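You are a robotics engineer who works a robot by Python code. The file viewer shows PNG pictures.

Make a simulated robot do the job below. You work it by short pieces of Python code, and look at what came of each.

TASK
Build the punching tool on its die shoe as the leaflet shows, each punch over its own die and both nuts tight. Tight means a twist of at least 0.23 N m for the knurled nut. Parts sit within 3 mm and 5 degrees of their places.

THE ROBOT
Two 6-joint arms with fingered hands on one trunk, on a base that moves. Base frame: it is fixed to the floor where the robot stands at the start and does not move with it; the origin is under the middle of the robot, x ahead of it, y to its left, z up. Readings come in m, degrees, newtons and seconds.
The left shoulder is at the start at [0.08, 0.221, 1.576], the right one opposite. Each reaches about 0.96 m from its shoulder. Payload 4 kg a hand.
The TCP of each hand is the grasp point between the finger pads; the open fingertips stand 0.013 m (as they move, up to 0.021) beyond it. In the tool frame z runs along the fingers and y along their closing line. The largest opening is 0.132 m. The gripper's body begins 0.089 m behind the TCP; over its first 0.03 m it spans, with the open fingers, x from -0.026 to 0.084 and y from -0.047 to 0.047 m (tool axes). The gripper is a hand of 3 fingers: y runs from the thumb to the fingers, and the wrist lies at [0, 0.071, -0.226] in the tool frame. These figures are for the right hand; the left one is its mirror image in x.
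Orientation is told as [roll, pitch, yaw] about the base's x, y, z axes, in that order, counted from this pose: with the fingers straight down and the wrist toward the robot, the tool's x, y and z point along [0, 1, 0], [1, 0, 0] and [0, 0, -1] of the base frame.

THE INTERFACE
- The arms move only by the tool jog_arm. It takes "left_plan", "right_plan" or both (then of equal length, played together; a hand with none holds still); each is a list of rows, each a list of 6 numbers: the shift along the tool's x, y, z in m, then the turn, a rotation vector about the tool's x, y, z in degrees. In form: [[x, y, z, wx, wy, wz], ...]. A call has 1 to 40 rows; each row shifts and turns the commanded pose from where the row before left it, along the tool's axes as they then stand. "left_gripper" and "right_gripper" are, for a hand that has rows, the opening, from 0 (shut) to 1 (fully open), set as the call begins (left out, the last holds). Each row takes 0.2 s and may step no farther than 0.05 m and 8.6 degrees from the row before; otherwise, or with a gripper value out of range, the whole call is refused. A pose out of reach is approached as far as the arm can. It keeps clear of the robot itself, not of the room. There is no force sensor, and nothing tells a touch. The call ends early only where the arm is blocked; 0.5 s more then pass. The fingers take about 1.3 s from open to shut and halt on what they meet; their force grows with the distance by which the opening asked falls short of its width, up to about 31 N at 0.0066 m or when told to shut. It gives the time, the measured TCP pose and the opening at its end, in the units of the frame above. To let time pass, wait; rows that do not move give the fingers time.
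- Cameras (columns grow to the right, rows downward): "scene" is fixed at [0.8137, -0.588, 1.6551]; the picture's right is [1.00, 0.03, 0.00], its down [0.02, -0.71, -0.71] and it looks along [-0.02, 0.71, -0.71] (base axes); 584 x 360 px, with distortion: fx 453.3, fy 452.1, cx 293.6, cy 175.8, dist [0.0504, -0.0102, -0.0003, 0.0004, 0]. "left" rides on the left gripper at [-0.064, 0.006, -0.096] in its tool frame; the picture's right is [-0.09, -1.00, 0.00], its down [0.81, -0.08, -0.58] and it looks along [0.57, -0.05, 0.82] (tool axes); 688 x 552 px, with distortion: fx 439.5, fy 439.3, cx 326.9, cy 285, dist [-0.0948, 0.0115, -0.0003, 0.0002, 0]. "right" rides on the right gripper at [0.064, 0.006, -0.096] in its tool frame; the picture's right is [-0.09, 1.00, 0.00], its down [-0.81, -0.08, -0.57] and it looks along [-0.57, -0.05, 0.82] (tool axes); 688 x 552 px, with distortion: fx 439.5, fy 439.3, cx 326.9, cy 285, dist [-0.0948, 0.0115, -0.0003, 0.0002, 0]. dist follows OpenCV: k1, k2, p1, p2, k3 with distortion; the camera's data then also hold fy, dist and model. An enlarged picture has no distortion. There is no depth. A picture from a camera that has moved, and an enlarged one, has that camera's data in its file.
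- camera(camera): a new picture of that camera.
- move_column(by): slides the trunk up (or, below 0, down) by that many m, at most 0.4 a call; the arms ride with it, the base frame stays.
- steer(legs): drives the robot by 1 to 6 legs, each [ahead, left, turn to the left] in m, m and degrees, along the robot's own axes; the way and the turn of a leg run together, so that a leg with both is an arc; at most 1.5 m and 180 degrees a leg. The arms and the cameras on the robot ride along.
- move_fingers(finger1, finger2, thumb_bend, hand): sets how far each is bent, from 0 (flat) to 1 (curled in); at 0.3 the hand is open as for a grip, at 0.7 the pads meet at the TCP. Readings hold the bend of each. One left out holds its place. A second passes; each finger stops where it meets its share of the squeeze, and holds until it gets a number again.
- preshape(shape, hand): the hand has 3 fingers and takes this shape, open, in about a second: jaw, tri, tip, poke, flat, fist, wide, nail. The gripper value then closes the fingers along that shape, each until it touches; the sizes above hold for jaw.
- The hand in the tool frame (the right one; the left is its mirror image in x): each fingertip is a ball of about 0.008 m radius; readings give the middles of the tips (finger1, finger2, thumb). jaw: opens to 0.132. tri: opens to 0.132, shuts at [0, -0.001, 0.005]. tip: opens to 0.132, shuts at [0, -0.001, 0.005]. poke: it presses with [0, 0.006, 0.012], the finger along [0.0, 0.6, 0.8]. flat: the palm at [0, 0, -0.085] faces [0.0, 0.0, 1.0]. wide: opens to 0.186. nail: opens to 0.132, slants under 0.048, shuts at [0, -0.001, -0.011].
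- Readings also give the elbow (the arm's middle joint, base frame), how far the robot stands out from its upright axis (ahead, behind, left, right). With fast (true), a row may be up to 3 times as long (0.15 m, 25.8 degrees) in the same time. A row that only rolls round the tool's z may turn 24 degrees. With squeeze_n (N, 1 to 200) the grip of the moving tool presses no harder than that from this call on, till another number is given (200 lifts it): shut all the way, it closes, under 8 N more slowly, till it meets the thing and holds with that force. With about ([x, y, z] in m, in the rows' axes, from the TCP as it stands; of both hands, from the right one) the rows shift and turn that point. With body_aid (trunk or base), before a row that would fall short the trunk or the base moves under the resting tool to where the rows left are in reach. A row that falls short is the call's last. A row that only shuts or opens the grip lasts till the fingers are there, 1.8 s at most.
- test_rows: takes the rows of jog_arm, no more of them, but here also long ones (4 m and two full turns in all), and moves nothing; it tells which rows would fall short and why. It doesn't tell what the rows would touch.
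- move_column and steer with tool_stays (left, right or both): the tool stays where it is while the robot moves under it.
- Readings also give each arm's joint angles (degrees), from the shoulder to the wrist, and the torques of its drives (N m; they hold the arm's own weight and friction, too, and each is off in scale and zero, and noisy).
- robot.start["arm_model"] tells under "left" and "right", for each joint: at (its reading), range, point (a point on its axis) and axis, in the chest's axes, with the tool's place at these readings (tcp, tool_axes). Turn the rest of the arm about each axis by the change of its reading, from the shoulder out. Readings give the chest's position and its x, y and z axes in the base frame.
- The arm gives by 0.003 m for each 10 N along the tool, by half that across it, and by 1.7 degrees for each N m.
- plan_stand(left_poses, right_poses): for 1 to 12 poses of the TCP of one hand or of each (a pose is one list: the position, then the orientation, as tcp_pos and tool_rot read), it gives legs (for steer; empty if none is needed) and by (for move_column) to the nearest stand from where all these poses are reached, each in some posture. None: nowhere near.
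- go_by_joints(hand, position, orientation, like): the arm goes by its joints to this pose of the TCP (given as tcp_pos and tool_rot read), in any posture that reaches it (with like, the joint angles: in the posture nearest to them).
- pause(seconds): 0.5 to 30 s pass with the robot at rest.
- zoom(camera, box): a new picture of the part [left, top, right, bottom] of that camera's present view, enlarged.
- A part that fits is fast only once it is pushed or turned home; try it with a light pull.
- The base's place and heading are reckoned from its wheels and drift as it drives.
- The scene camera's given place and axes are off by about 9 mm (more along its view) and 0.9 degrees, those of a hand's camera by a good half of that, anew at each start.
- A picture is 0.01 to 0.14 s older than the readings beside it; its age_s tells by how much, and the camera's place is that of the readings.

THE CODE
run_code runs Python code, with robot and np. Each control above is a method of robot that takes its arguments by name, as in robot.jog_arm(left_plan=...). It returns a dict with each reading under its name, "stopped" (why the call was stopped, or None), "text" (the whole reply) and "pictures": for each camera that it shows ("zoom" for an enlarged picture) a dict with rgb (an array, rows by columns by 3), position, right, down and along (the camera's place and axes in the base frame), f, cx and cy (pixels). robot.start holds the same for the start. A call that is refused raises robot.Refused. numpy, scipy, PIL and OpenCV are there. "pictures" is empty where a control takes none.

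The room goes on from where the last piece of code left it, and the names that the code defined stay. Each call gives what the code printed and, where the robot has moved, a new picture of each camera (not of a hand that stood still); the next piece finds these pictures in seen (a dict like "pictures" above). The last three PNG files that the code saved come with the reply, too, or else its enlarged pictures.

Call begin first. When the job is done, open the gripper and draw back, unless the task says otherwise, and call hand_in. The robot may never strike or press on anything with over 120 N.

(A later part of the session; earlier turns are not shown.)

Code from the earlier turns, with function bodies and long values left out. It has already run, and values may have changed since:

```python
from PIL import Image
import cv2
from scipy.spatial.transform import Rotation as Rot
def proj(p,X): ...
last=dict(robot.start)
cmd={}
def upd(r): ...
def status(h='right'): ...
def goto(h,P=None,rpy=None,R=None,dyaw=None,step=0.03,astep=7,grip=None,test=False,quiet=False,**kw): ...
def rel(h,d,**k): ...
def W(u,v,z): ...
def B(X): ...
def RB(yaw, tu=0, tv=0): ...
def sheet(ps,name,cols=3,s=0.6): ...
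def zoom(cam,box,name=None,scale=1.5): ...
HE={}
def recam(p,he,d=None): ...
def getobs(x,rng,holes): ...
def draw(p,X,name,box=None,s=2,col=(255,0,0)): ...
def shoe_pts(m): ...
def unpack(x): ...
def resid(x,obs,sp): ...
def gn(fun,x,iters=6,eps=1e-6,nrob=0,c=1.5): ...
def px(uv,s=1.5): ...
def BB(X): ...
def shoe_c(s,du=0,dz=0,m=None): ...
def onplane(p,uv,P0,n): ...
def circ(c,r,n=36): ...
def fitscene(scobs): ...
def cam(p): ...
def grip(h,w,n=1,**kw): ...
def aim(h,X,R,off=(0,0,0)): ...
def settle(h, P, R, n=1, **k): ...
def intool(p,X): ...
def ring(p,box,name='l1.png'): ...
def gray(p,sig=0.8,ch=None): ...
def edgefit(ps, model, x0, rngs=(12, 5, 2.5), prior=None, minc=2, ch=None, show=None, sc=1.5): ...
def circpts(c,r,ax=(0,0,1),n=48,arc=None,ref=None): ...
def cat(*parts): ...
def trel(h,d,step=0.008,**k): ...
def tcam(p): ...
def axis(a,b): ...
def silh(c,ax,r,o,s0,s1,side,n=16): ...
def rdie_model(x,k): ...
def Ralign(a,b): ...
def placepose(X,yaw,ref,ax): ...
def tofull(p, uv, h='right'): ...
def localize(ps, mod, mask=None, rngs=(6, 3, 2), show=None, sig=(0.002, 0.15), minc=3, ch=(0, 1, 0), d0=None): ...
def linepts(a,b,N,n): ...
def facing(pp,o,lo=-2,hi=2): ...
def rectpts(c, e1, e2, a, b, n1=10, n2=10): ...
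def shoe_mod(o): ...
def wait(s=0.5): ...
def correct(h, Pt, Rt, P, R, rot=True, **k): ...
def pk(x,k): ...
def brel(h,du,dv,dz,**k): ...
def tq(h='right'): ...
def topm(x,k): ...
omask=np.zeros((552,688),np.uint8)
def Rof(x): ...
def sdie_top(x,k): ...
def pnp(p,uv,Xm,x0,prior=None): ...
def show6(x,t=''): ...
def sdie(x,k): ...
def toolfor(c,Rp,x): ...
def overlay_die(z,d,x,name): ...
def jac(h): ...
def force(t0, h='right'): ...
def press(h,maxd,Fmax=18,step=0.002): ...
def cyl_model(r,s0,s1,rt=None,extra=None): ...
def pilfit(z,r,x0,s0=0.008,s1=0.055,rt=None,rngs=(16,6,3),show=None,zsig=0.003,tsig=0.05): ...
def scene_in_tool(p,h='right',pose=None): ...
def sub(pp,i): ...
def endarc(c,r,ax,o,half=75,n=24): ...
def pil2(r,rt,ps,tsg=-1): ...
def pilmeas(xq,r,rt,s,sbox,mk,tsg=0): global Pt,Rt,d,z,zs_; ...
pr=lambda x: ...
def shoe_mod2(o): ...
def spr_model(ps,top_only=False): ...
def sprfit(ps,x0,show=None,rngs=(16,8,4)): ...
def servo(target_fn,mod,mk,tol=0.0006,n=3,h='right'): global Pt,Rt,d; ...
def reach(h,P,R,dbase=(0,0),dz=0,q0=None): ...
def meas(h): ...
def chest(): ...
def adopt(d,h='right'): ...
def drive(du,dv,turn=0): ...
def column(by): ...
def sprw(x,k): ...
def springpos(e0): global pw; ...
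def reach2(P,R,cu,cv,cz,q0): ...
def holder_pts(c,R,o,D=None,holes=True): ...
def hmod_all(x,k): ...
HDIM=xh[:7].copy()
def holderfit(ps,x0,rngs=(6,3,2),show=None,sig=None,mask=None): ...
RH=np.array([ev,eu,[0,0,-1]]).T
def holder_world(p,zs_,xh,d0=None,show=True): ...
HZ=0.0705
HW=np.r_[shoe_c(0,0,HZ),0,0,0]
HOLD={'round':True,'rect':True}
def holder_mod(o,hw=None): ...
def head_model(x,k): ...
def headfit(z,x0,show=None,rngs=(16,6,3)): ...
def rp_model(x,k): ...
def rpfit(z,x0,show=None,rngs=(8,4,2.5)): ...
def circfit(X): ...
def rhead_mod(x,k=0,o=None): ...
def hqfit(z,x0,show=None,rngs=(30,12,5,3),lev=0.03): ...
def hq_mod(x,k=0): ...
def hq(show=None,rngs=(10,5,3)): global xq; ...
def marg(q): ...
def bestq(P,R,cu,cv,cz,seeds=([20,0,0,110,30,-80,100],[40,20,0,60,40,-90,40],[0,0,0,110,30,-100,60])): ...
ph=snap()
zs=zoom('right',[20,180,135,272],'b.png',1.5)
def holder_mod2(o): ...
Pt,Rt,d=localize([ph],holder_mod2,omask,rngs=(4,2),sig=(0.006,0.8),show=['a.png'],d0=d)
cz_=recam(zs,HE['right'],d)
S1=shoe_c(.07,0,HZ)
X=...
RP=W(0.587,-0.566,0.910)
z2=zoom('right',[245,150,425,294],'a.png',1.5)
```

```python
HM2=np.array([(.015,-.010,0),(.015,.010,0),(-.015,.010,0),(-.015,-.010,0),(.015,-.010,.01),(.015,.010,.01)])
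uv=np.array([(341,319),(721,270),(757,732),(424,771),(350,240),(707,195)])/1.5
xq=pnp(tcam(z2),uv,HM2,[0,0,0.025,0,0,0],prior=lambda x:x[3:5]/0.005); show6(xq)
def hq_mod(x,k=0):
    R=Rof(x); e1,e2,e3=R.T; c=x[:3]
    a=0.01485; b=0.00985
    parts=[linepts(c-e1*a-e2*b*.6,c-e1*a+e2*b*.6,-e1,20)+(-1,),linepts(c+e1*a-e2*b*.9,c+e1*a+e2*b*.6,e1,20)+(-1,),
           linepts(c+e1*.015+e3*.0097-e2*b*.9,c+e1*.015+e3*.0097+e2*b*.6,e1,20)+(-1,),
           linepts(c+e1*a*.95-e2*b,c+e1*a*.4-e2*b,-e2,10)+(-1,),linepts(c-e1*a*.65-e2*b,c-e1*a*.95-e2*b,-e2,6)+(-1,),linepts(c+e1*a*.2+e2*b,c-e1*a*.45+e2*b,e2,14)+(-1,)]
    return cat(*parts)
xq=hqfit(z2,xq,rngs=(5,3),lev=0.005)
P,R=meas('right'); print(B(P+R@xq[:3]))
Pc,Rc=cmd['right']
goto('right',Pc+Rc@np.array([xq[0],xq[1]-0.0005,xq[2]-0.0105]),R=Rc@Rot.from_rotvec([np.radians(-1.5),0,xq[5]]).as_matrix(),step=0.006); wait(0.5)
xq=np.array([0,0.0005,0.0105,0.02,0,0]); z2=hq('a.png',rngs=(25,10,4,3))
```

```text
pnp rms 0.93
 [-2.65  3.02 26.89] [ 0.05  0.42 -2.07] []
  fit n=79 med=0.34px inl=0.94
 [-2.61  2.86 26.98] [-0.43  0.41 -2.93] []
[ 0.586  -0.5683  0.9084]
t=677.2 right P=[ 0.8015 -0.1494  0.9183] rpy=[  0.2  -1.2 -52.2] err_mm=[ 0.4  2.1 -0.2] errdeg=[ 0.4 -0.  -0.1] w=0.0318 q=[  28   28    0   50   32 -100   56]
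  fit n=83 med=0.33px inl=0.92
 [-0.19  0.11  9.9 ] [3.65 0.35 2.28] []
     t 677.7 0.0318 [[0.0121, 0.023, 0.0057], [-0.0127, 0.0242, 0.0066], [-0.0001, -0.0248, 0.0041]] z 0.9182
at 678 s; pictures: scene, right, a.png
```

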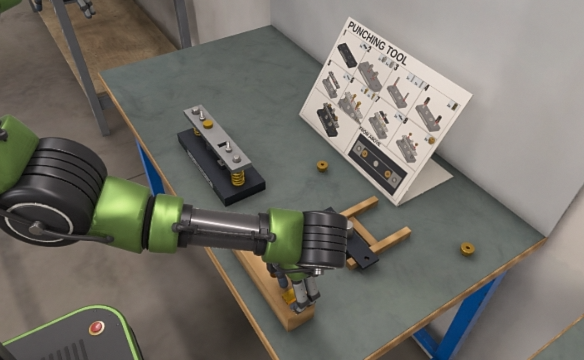

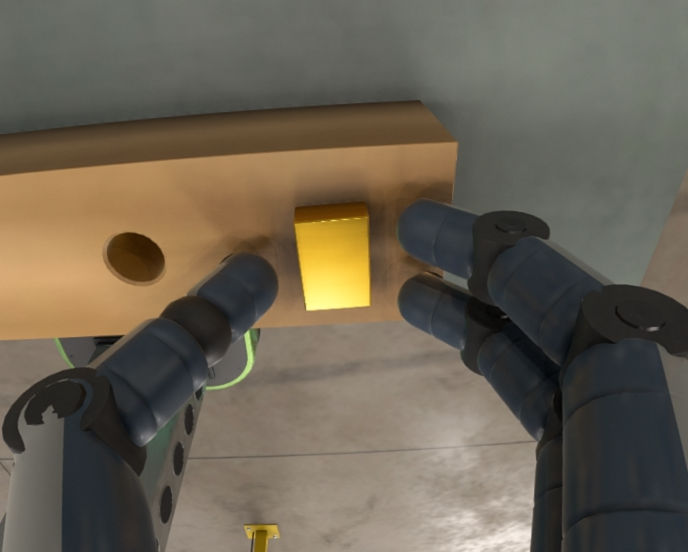

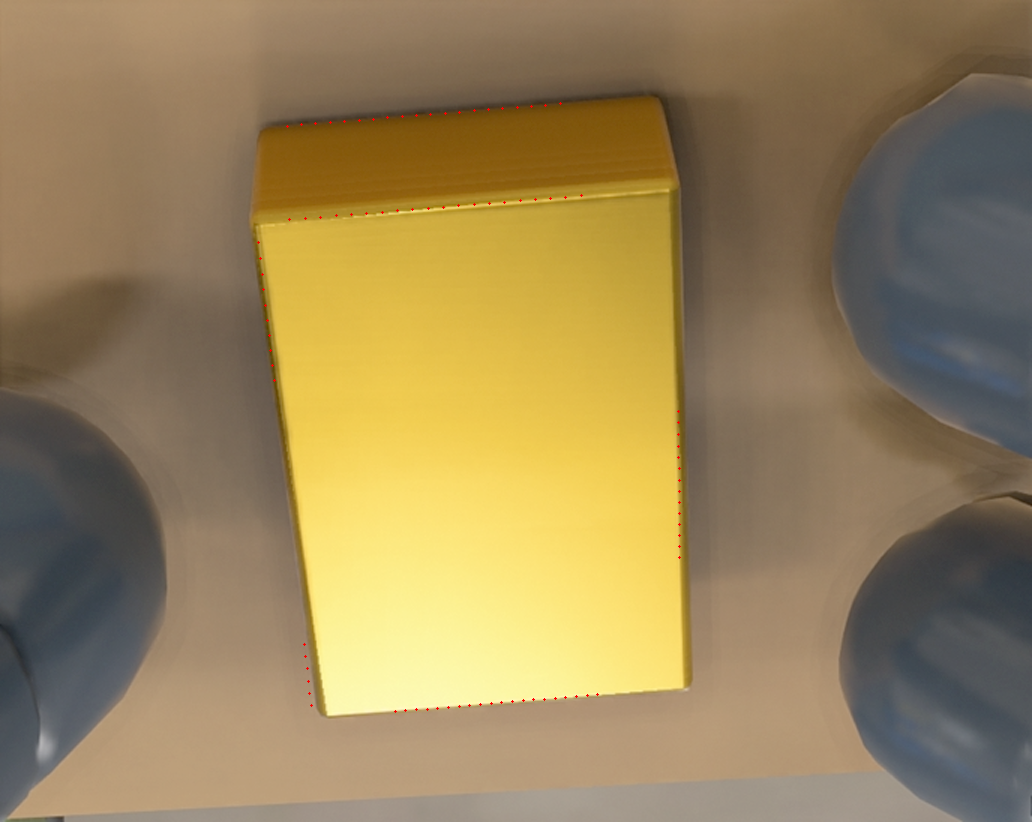

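```python
uv=np.array([(249,224),(682,188),(693,690),(318,718),(260,129),(662,95)])/1.5
xq=pnp(tcam(z2),uv,HM2,[0,0,0.01,0,0,0],prior=lambda x:(x[3:5]-[0.02,0])/0.01); show6(xq)
Pc,Rc=cmd['right']
goto('right',Pc+[0,0,-0.002],R=Rc@Rot.from_rotvec([0,0,xq[5]]).as_matrix(),quiet=True); status()
grip('right',0.027,n=3)
press('right',0.001,Fmax=3,step=0.001)
grip('right',0,squeeze_n=3); wait(1.0); print(last['right_fingertips'])
press('right',0.009,Fmax=11,step=0.0015); wait(0.5); print(last['right_fingertips'])
z2=zoom('right',[250,185,430,329],'a.png',1.5)
```

```text
pnp rms 0.82
 [-0.29  0.34  9.77] [1.18 0.87 1.16] []
t=678.2 right P=[ 0.8019 -0.1503  0.9178] rpy=[  0.1  -1.2 -53.2] err_mm=[0.8 1.2 1.3] errdeg=[0.3 0.1 0.1] w=0.0318 q=[ 28  28   0  49  32 -99  56]
w 0.0267 bend [0.62, 0.62, 0.62] tips [[0.0121, 0.0207, 0.005], [-0.0118, 0.0213, 0.0047], [0.0003, -0.0235, 0.0049]]
  d=1 z=0.9159 ez=0.4 F=[-0.2  0.2  1.4]
w 0.0163 bend [0.64, 0.65, 0.65] tips [[0.0116, 0.0172, 0.0044], [-0.0126, 0.0159, 0.0053], [-0.0002, -0.017, 0.004]]
[[0.0116, 0.0172, 0.0044], [-0.0126, 0.0159, 0.0053], [-0.0002, -0.017, 0.004]]
  d=2 z=0.9154 ez=1.4 F=[-0.1  0.3  2.4]
  d=3 z=0.9148 ez=2.3 F=[-0.1  0.1  3.8]
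  d=5 z=0.9146 ez=3.6 F=[-2.1  0.8  7.8]
  d=6 z=0.9144 ez=4.9 F=[-1.1  0.2  7.5]
  d=8 z=0.9143 ez=6.3 F=[-1.7  0.6 13. ]
[[0.0116, 0.0172, 0.0044], [-0.0126, 0.0159, 0.0053], [-0.0007, -0.0166, 0.0029]]
at 685 s; pictures: scene, right, a.png
```

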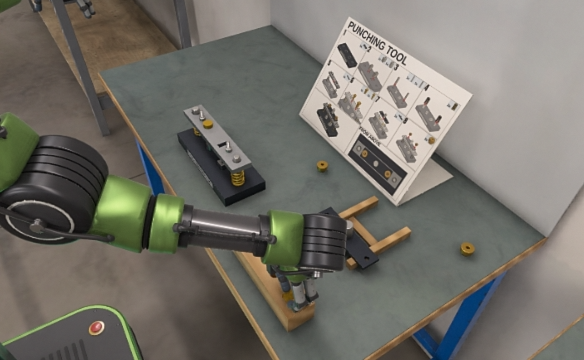

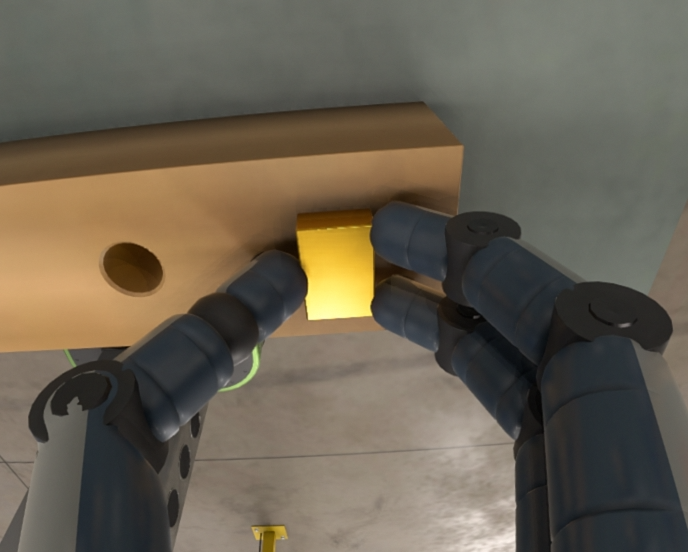

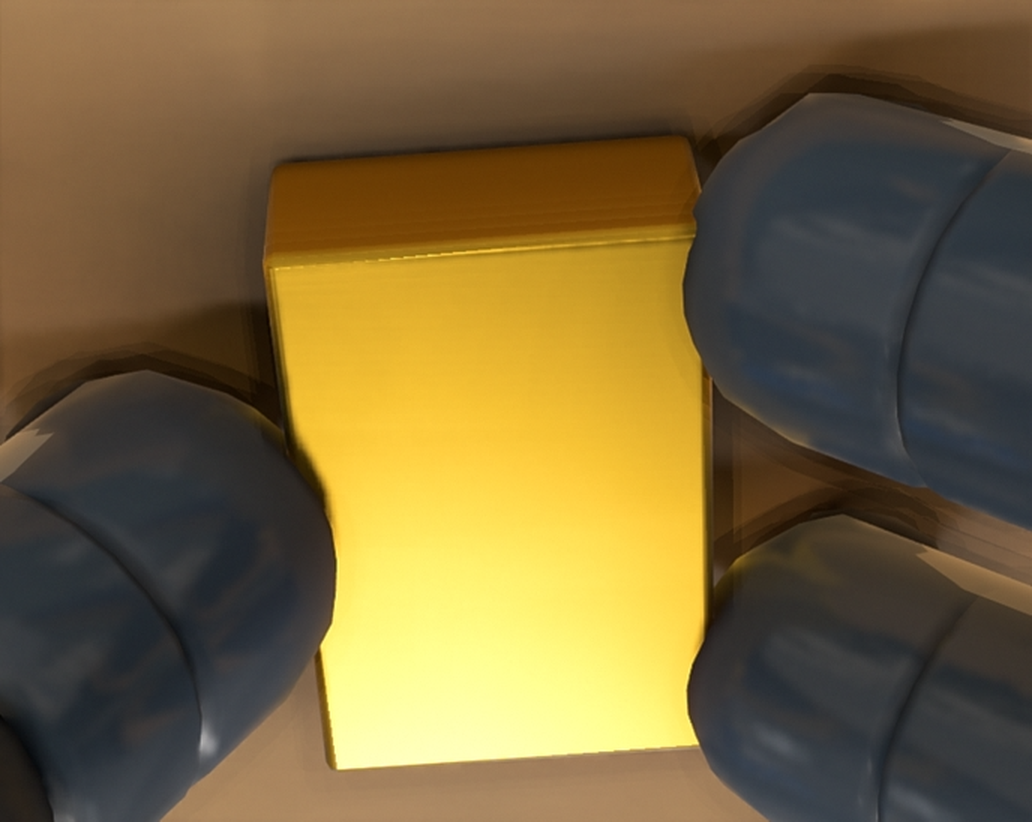

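```python
grip('right',0,squeeze_n=8); wait(0.5)
def hq_mod(x,k=0):
    R=Rof(x); e1,e2,e3=R.T; c=x[:3]
    a=0.01485; b=0.0099
    parts=[linepts(c-e1*a-e2*b*.8,c-e1*a+e2*b*.7,-e1,20)+(-1,),linepts(c+e1*a-e2*b*.9,c+e1*a+e2*b*.7,e1,20)+(-1,),
           linepts(c+e1*.015+e3*.0097-e2*b*.9,c+e1*.015+e3*.0097+e2*b*.7,e1,20)+(-1,),
           linepts(c+e1*a*.95-e2*b,c+e1*a*.4-e2*b,-e2,12)+(-1,),linepts(c-e1*a*.55-e2*b,c-e1*a*.95-e2*b,-e2,10)+(-1,),linepts(c+e1*a*.3+e2*b,c-e1*a*.35+e2*b,e2,14)+(-1,)]
    return cat(*parts)
def hqfit(z,x0,show=None,rngs=(30,12,5,3),lev=0.03):
    x0=np.array(x0,float)
    x=edgefit([tcam(z)],hq_mod,x0,rngs=rngs,prior=lambda x:(x-x0)/np.array([.01,.01,.01,lev,lev,.2]),ch=(0.5,0.5,-1.0),minc=2,show=show); show6(x); return x
xq=np.array([0,0.0008,0.0056,0.02,0,0]); hq(rngs=(20,8,3))
rel('right',[0,0,0.010],step=0.003,quiet=True); hq('a.png')
Pc,Rc=cmd['right']
goto('right',Pc+[0,0,0.003],R=Rc@Rot.from_rotvec([0,0,np.radians(1.8)]).as_matrix(),quiet=True); hq()
for i in range(7):
    rel('right',[0,0,0.003],quiet=True); z=hq()
    if xq[2]>0.0072: break
z=zoom('right',[250,160,430,304],'b.png')
```

```text
w 0.0182 bend [0.65, 0.65, 0.65] tips [[0.0116, 0.0172, 0.0044], [-0.0126, 0.0159, 0.0053], [-0.0007, -0.0166, 0.0029]]
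  fit n=79 med=0.38px inl=0.89
 [0.27 1.02 4.51] [1.16 0.34 0.89] []
     t 685.7 0.0183 [[0.0116, 0.0172, 0.0044], [-0.0126, 0.0159, 0.0053], [-0.0004, -0.0162, 0.0033]] z 0.9141
  fit n=84 med=0.28px inl=0.93
 [0.23 0.67 5.7 ] [2.46 0.02 1.74] []
     t 686.9 0.0175 [[0.0129, 0.0164, 0.0039], [-0.0126, 0.0159, 0.0053], [-0.0004, -0.0172, 0.0044]] z 0.9169
  fit n=84 med=0.40px inl=0.87
 [0.13 0.62 6.27] [ 2.72 -1.43  1.16] []
     t 687.8 0.0177 [[0.0129, 0.0164, 0.0039], [-0.0126, 0.0159, 0.0053], [-0.0004, -0.0172, 0.0044]] z 0.9219
  fit n=74 med=0.24px inl=0.99
 [-1.48  0.32  8.88] [ 3.23 -3.59  0.97] []
     t 688.3 0.0177 [[0.0129, 0.0164, 0.0039], [-0.0126, 0.0159, 0.0053], [-0.0004, -0.0172, 0.0044]] z 0.924
at 688 s; pictures: scene, right, a.png, b.png
```

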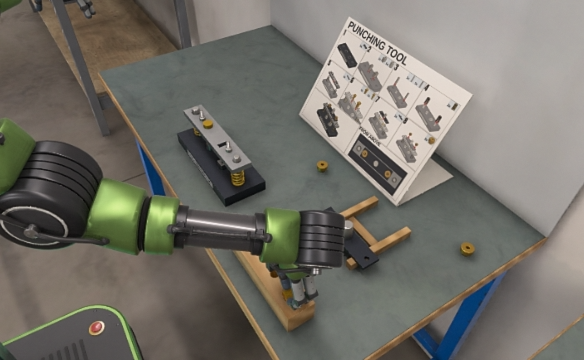

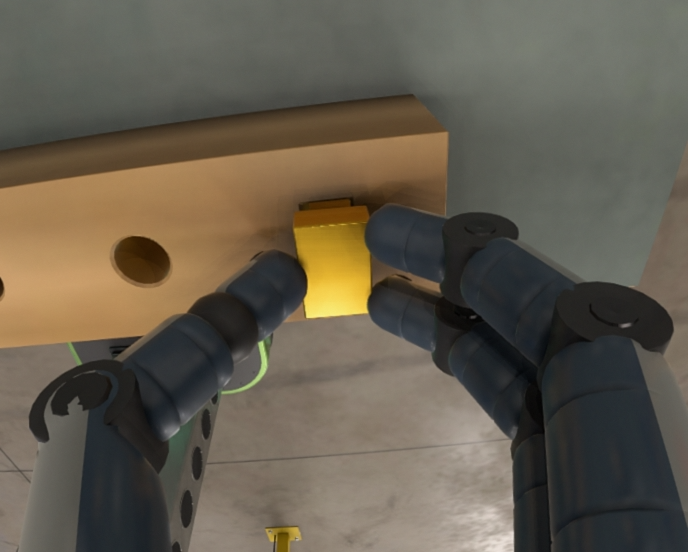

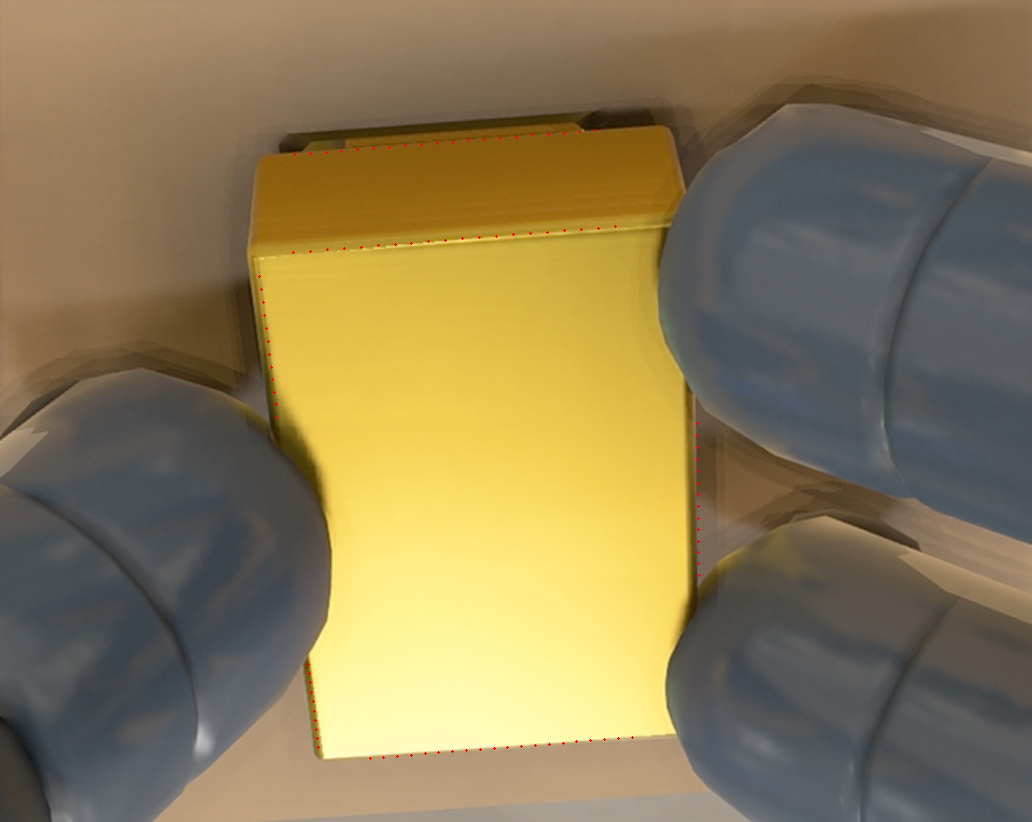

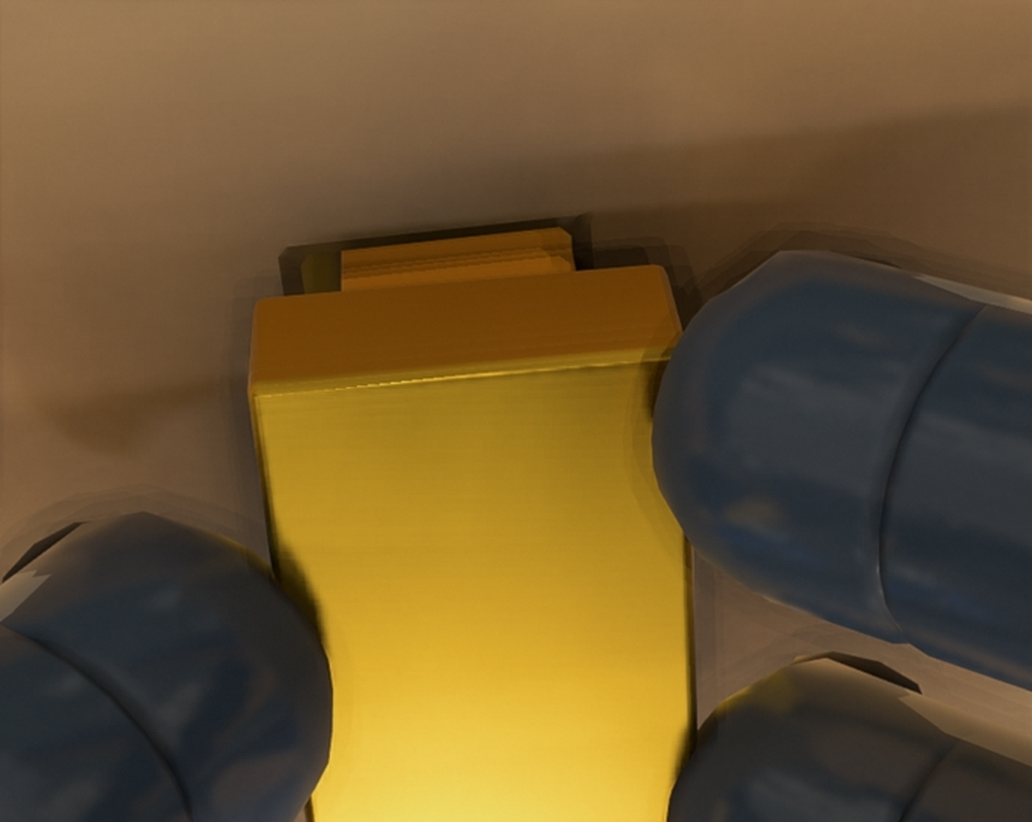

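```python
BOX=[250,165,430,329]
def gm(p):
    a=p['rgb'].astype(np.float32); s=a.sum(2)+10; g=(a[...,0]+a[...,1]-2*a[...,2])/s
    g=cv2.GaussianBlur(g,(0,0),1.0); return g
zr=zoom('right',BOX,'a.png',1.5); print(zr['rgb'].shape)
Image.fromarray(np.clip(gm(zr)*255,0,255).astype(np.uint8)).resize((zr['rgb'].shape[1]*3//2,zr['rgb'].shape[0]*3//2)).save('b.png')
```

```text
(548, 688, 3)
at 688 s; pictures: a.png, b.png
```

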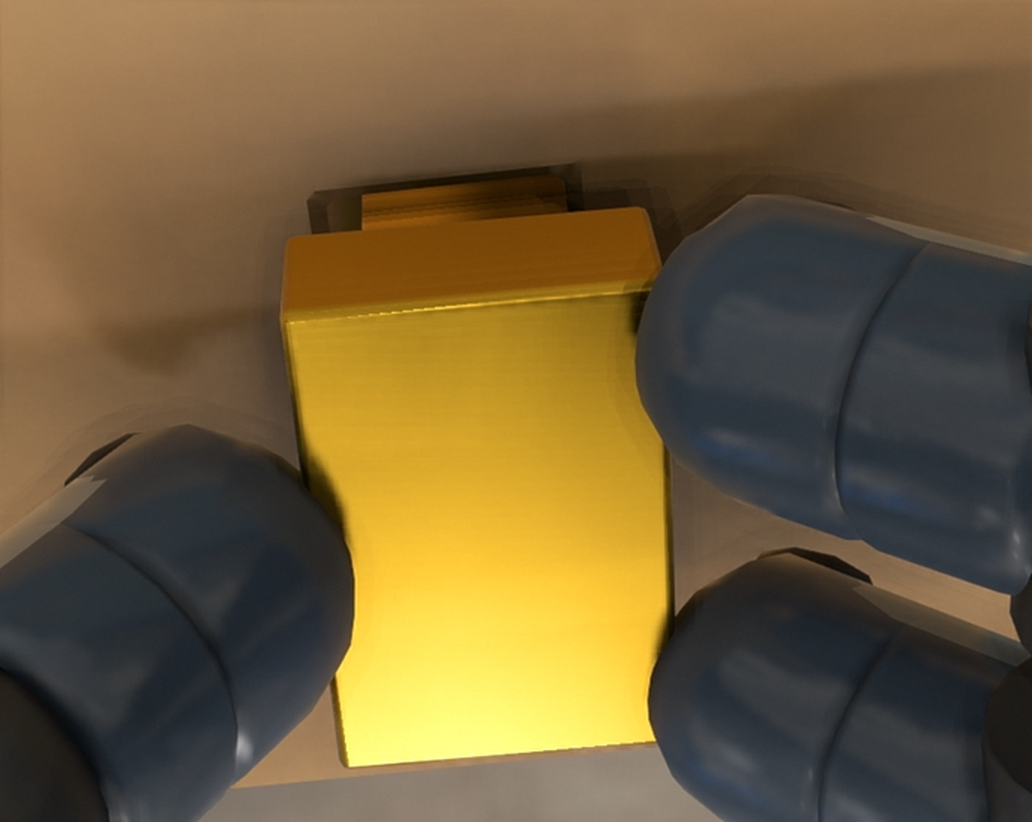

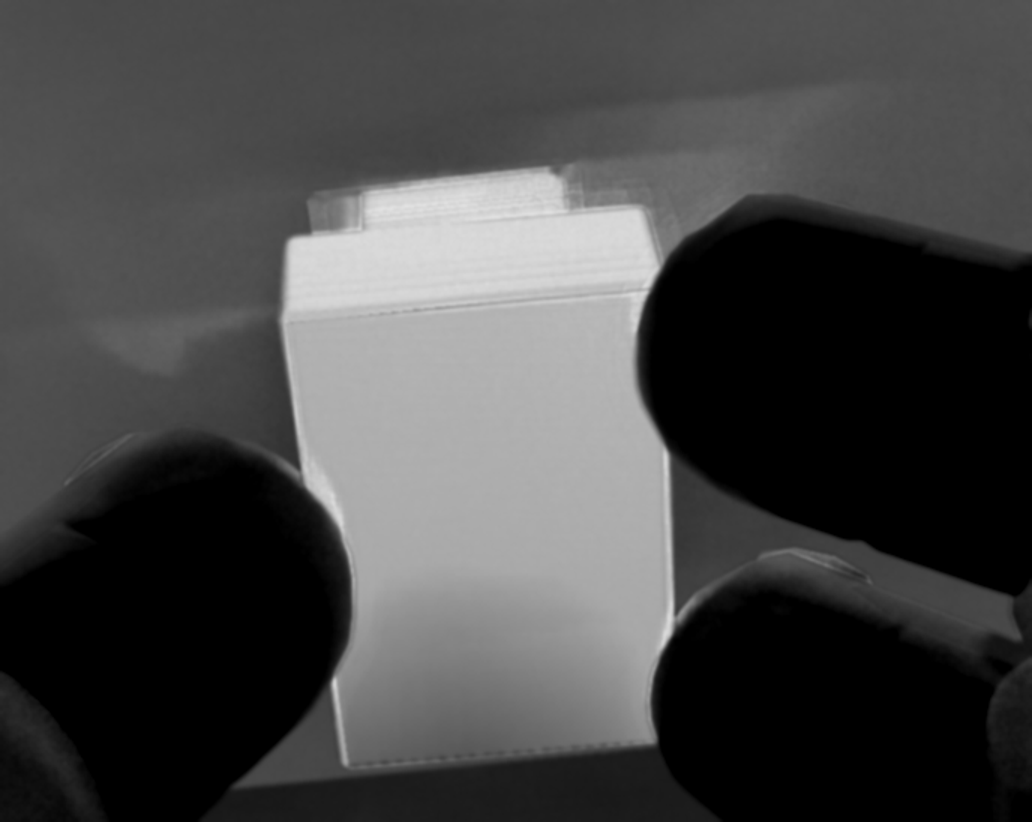

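```python
def chroma(p):
    q=dict(p); g=np.clip(gm(p)*255,0,255).astype(np.uint8); q['rgb']=np.dstack([g]*3); return q
def hq_mod(x,k=0):
    R=Rof(x); e1,e2,e3=R.T; c=x[:3]
    a=0.0149; b=0.00995
    parts=[linepts(c-e1*a-e2*b*.8,c-e1*a+e2*b*.7,-e1,20)+(-1,),
           linepts(c+e1*.015+e3*.0097-e2*b*.92,c+e1*.015+e3*.0097-e2*b*.6,e1,8)+(-1,),linepts(c+e1*.015+e3*.0097+e2*b*.62,c+e1*.015+e3*.0097+e2*b*.9,e1,8)+(-1,),
           linepts(c+e1*a-e2*b+e3*.001,c+e1*a-e2*b+e3*.009,-e2,10)+(-1,),linepts(c+e1*a+e2*b+e3*.005,c+e1*a+e2*b+e3*.009,e2,5)+(-1,),
           linepts(c+e1*a*.95-e2*b,c+e1*a*.4-e2*b,-e2,12)+(-1,),linepts(c-e1*a*.6-e2*b,c-e1*a*.95-e2*b,-e2,10)+(-1,),linepts(c+e1*a*.3+e2*b,c-e1*a*.3+e2*b,e2,14)+(-1,)]
    return cat(*parts)
def hq(show=None,rngs=(10,5,3)):
    global xq
    z=zoom('right',BOX); x0=xq.copy()
    xq=edgefit([tcam(chroma(z))],hq_mod,x0,rngs=rngs,prior=lambda x:(x-x0)/np.array([.01,.01,.01,.1,.1,.2]),minc=3,show=show); show6(xq,f"t={last['time']} z={meas('right')[0][2]:.4f} w={last['right_grip_width']}"); return z
xq=np.array([0.0002,0.0006,0.0055,0.02,0,0.015]); hq('a.png',rngs=(14,6,3))
trel('right',[0,-0.0007,-0.002],quiet=True); hq()
z0=xq[2]
for i in range(7):
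    rel('right',[0,0,0.003],quiet=True); z=hq()
    if xq[2]>z0+0.0012: break
Image.fromarray(z['rgb']).resize((1032,822)).save('b.png')
```

```text
fit n=84 med=0.29px inl=0.88
t=688.3 z=0.9240 w=0.0177 [0.63 0.43 6.21] [ 1.45 -4.22  0.7 ] []
  fit n=87 med=0.29px inl=0.94
t=689.0 z=0.9249 w=0.0176 [0.55 0.53 6.52] [ 2.41 -3.88  1.03] []
  fit n=50 med=0.28px inl=0.88
t=689.8 z=0.9280 w=0.008 [-3.85  0.46 16.39] [ 7.88 -6.48  1.56] []
at 690 s; pictures: scene, right, a.png, b.png
```

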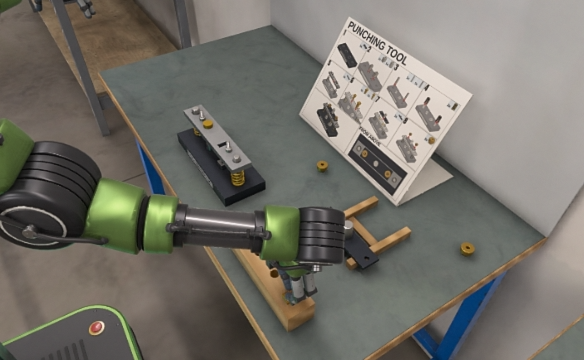

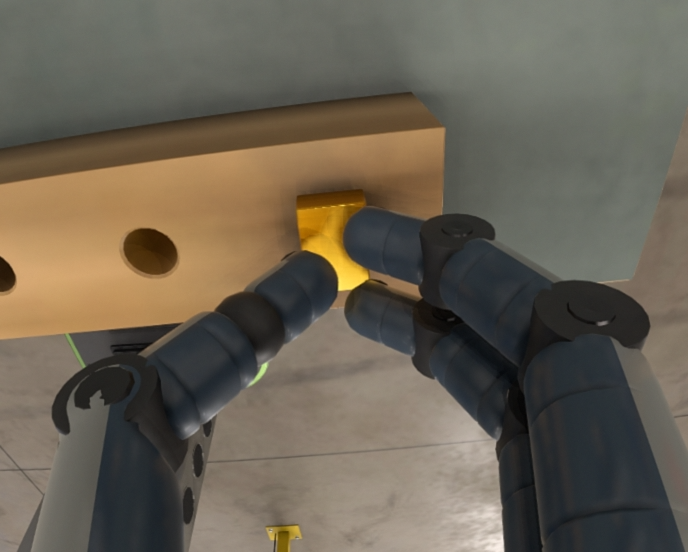

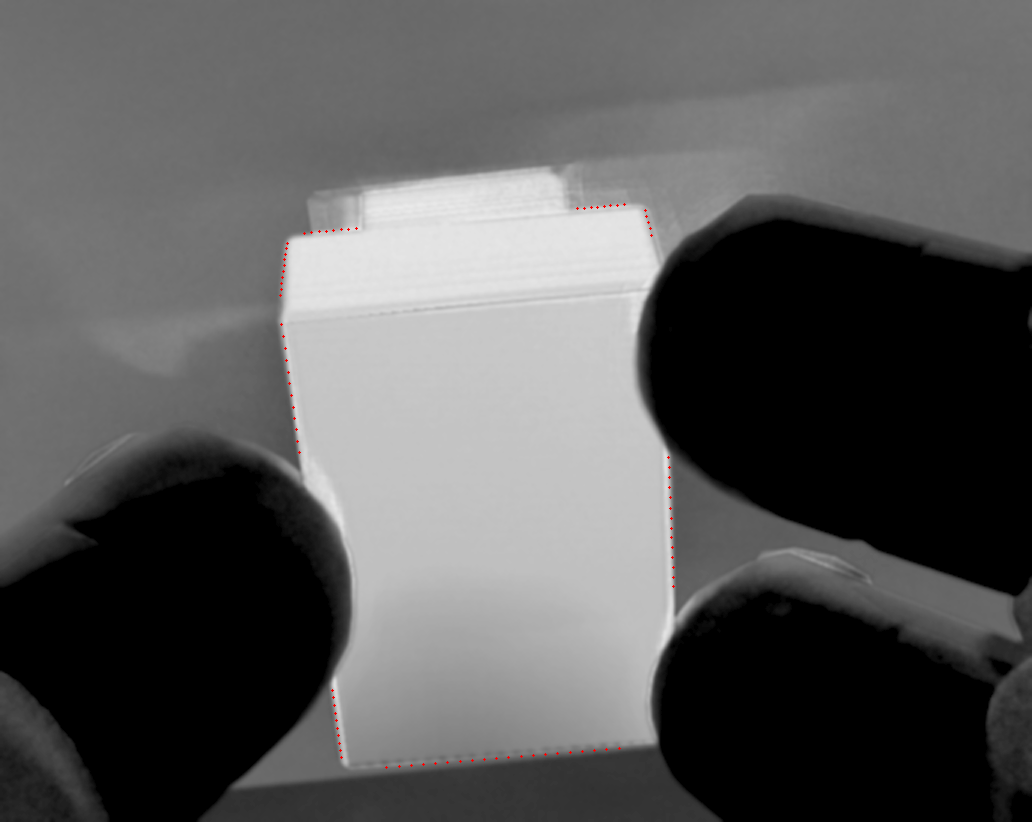

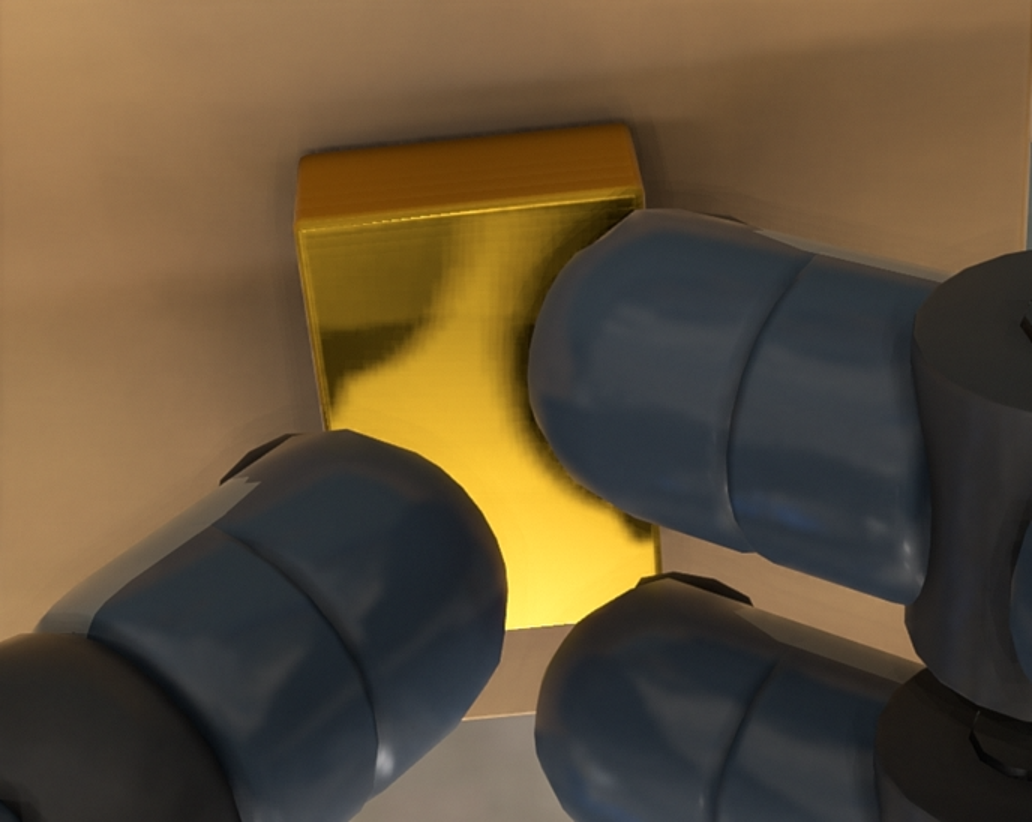

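```python
rel('right',[0,0,0.025],step=0.01,quiet=True)
upd(robot.preshape(shape='nail',hand='right')); grip('right',0.032,n=7,squeeze_n=200); wait(0.5)
Pc,Rc=cmd['right']; goto('right',np.r_[Pc[:2],0.908],step=0.01,quiet=True); wait(0.5); status()
BOX=[250,200,430,364]
z=zoom('right',BOX,'a.png',1.5)
```

```text
w 0.0322 bend [0.66, 0.65, 0.48] tips [[0.0114, 0.0234, -0.0116], [-0.012, 0.0245, -0.0103], [0.0006, -0.0247, -0.0118]]
t=697.5 right P=[ 0.8016 -0.1492  0.9072] rpy=[  0.   -1.4 -55.2] err_mm=[ 0.9  1.7 -0.8] errdeg=[ 0.1  0.1 -0.1] w=0.0322 q=[ 28  28   0  48  33 -97  57]
at 697 s; pictures: scene, right, a.png
```

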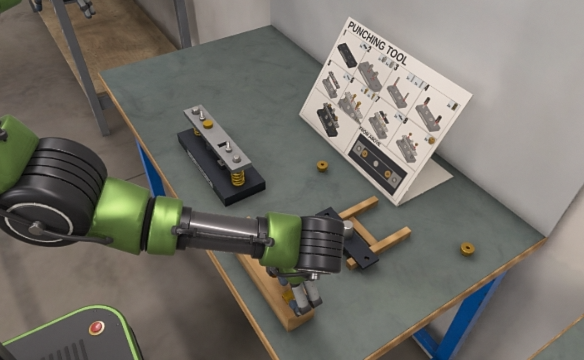

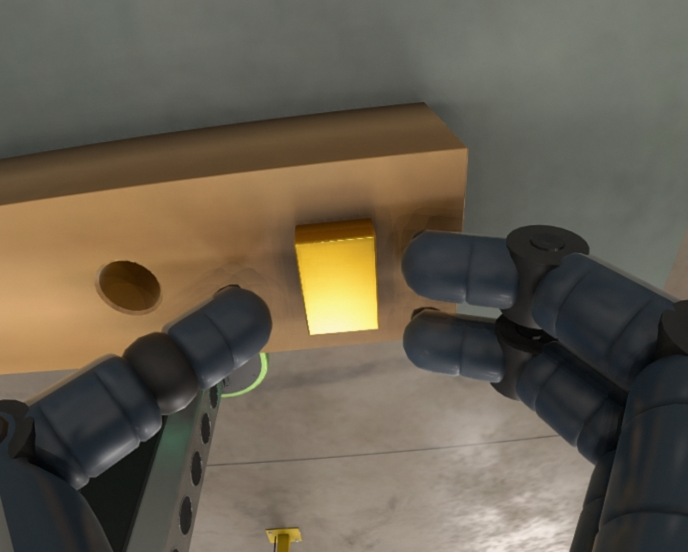

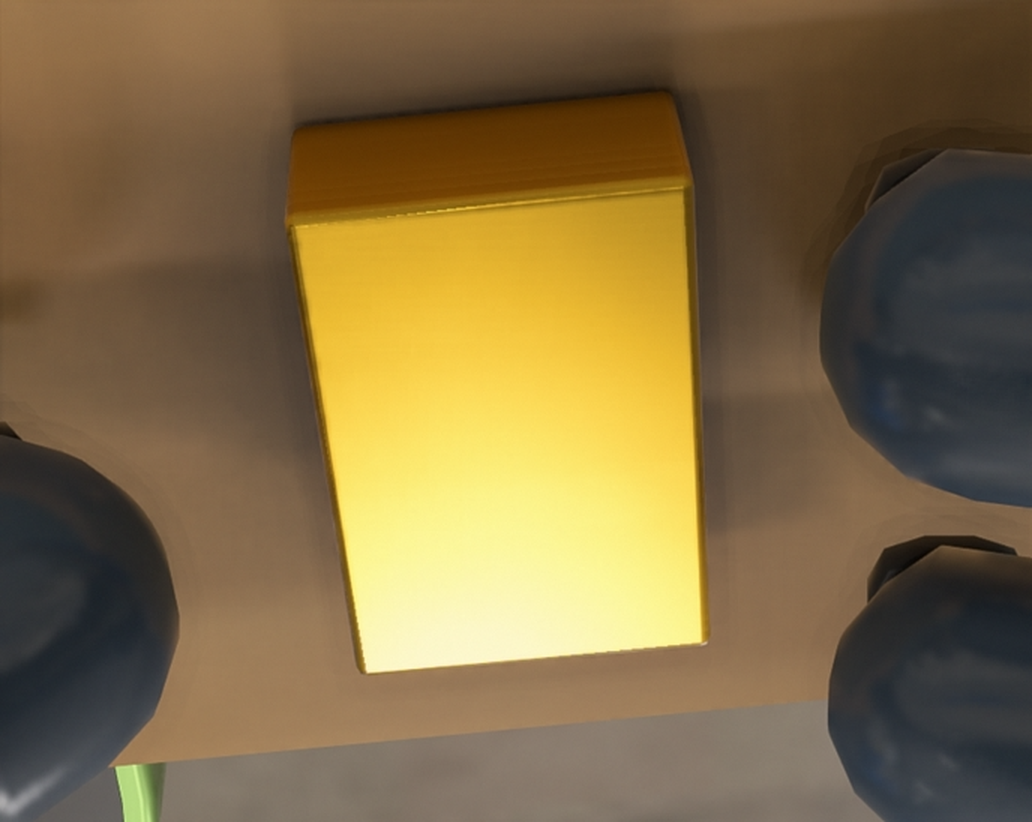

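```python
uv=np.array([(285,226),(694,186),(711,645),(357,676),(294,127),(674,89)])/1.5
xq=pnp(tcam(z),uv,HM2,[0,0,0.0,0,0,0],prior=lambda x:(x[3:5]-[0.02,0.01])/0.01); show6(xq); hq(rngs=(5,3))
press('right',0.014,Fmax=4,step=0.0015); wait(0.5); print(last['right_fingertips'])
xq[2]-=0.9072-meas('right')[0][2]; BOX=[250,215,430,379]; z=hq('a.png',rngs=(25,10,4,3))
```

```text
pnp rms 0.62
 [-0.16  1.43 -1.26] [1.2  0.96 0.14] []
  fit n=75 med=0.19px inl=1.00
t=697.5 z=0.9072 w=0.0322 [-0.    1.36 -1.09] [ 1.1  -1.27 -0.13] []
  d=2 z=0.9065 ez=-0.0 F=[-0.1  0.3 -0.7]
  d=3 z=0.9054 ez=0.4 F=[-0.3  0.2  0.2]
  d=5 z=0.9041 ez=0.6 F=[-0.2  0.1 -0.4]
  d=6 z=0.9025 ez=0.5 F=[-0.4 -0.  -0. ]
  d=8 z=0.9000 ez=-0.5 F=[-0.2  0.6 -0.9]
  d=9 z=0.8984 ez=-0.6 F=[-0.5  0.1 -0.2]
  d=10 z=0.8983 ez=0.8 F=[-0.3  0.9  0.3]
  d=12 z=0.8982 ez=2.2 F=[-0.6  1.1  4.7]
[[0.0114, 0.0234, -0.0116], [-0.012, 0.0245, -0.0103], [0.0006, -0.0247, -0.0118]]
  fit n=73 med=0.26px inl=1.00
t=702.1 z=0.8983 w=0.0318 [  0.71   1.43 -10.81] [ 1.05 -1.04 -0.09] []
at 702 s; pictures: scene, right, a.png
```

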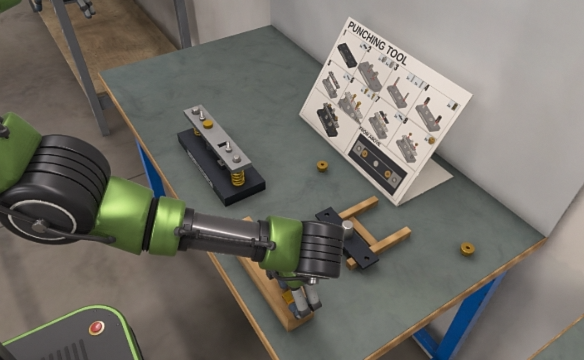

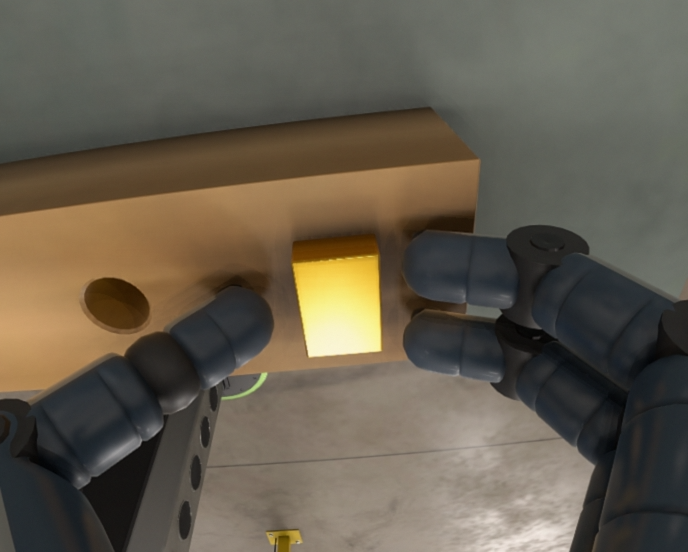

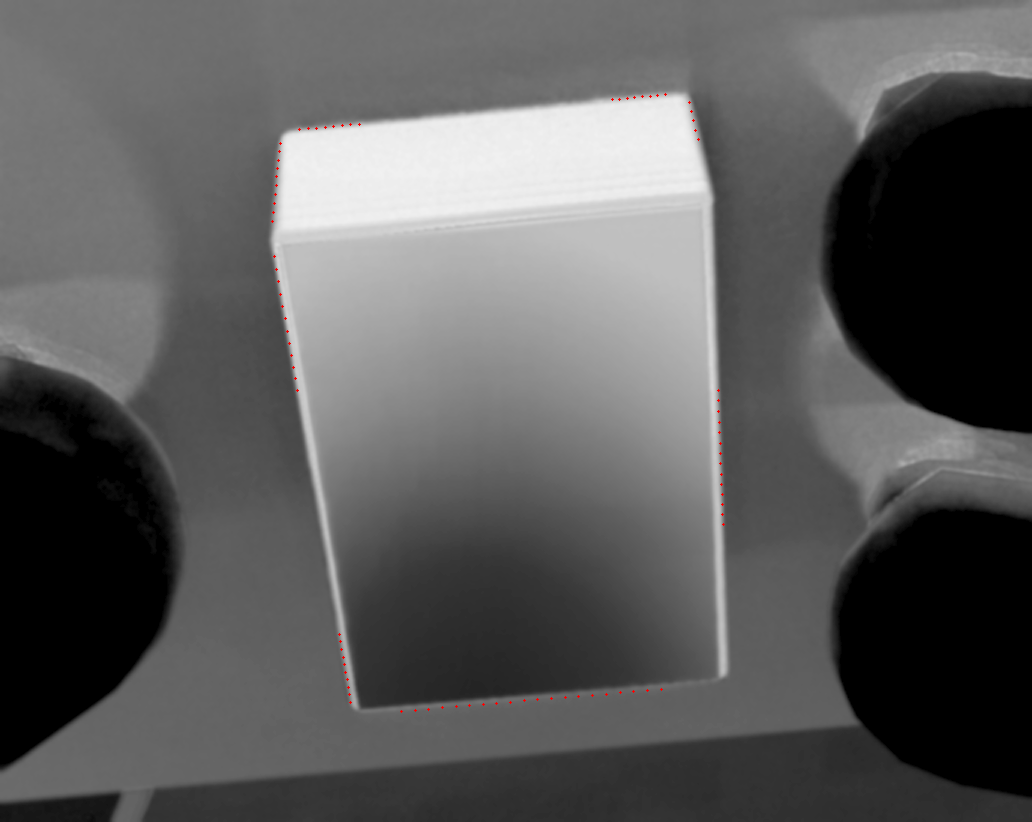

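```python
grip('right',0,squeeze_n=5); wait(1.0); print(last['right_fingertips'])
hq(); za=zoom('right',BOX)
rel('right',[0,0,0.006],step=0.003,quiet=True); hq(); print(last['right_fingertips']); zb=zoom('right',BOX)
sheet([za['rgb'],zb['rgb']],'a.png',cols=2,s=1)
```

```text
w 0.0188 bend [0.71, 0.71, 0.49] tips [[0.0123, 0.0158, -0.0109], [-0.0122, 0.0159, -0.011], [-0.0003, -0.0178, -0.0127]]
[[0.0123, 0.0158, -0.0109], [-0.0122, 0.0159, -0.011], [-0.0003, -0.0178, -0.0127]]
  fit n=36 med=0.39px inl=0.92
t=704.6 z=0.8977 w=0.0184 [  2.41   1.08 -15.1 ] [-3.06 -1.28 -3.47] []
  fit n=47 med=0.29px inl=0.96
t=705.5 z=0.9017 w=0.0179 [  3.66   1.2  -17.04] [ 1.48  0.75 -1.02] []
[[0.0123, 0.0158, -0.0109], [-0.0122, 0.0159, -0.011], [-0.0003, -0.0178, -0.0127]]
at 705 s; pictures: scene, right, a.png
```

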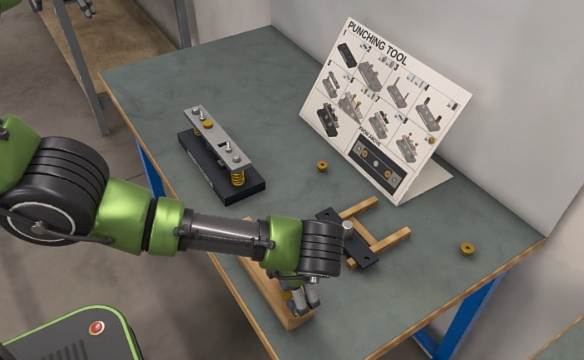

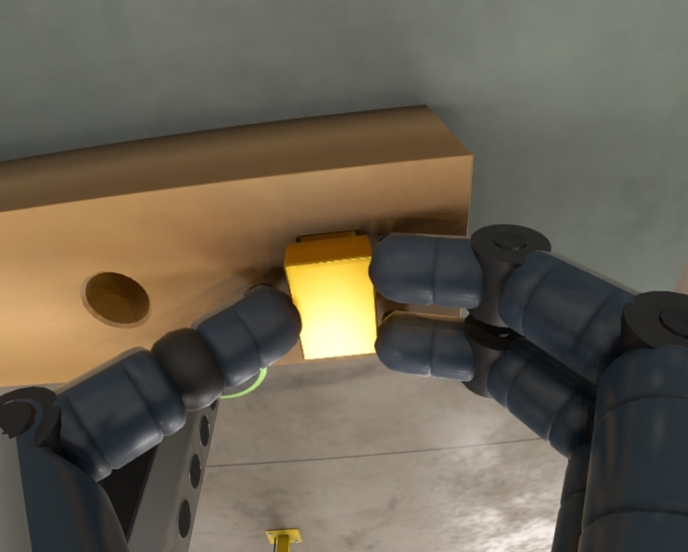

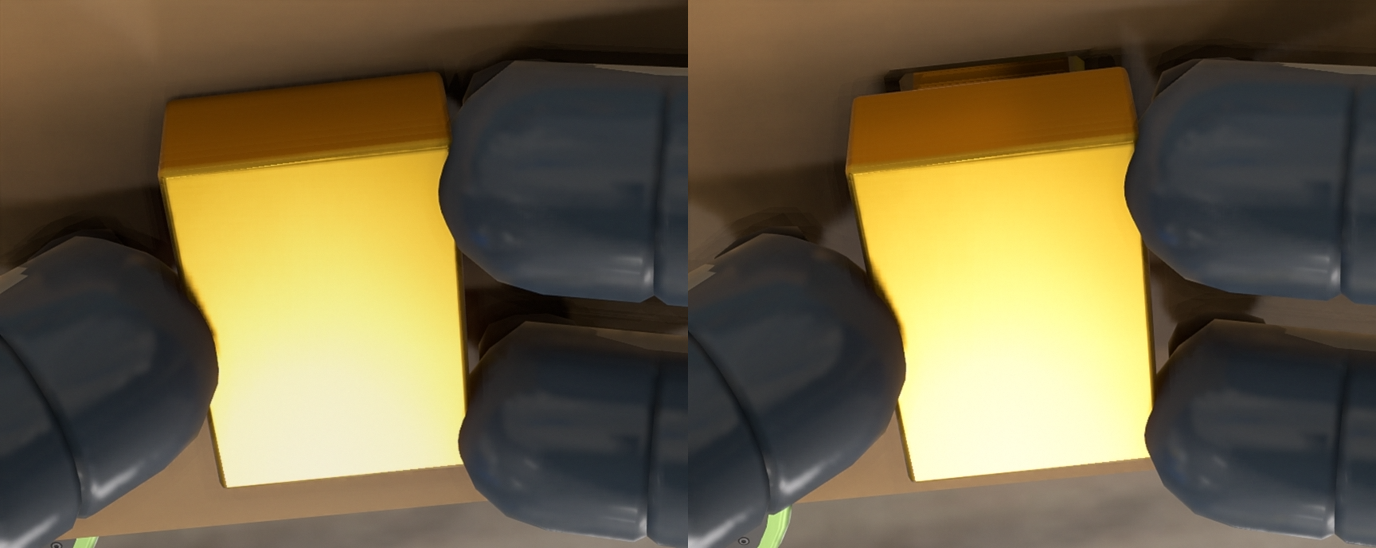

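```python
xq=np.array([0.0005,0.0,-0.0105,0.02,-0.015,-0.02]); hq('a.png',rngs=(25,10,4,3))
z0=xq[2]; Z=[]
for i in range(3):
    rel('right',[0,0,0.002],quiet=True); Z.append(hq()['rgb'])
    if xq[2]>z0+0.0007: break
sheet(Z[-2:],'b.png',cols=2,s=1)
```

```text
fit n=84 med=0.24px inl=0.98
t=705.5 z=0.9017 w=0.0179 [  0.68   0.15 -11.55] [-0.28 -3.97 -1.81] []
  fit n=87 med=0.33px inl=0.93
t=706.0 z=0.9031 w=0.017 [  0.53  -0.05 -11.2 ] [-0.67 -1.39 -1.11] []
  fit n=87 med=0.19px inl=0.99
t=706.5 z=0.9064 w=0.017 [  0.41  -0.27 -10.97] [-1.46 -0.92 -0.54] []
  fit n=87 med=0.20px inl=1.00
t=707.1 z=0.9094 w=0.017 [  0.42  -0.25 -10.96] [-0.94 -1.26 -0.61] []
at 707 s; pictures: scene, right, a.png, b.png
```

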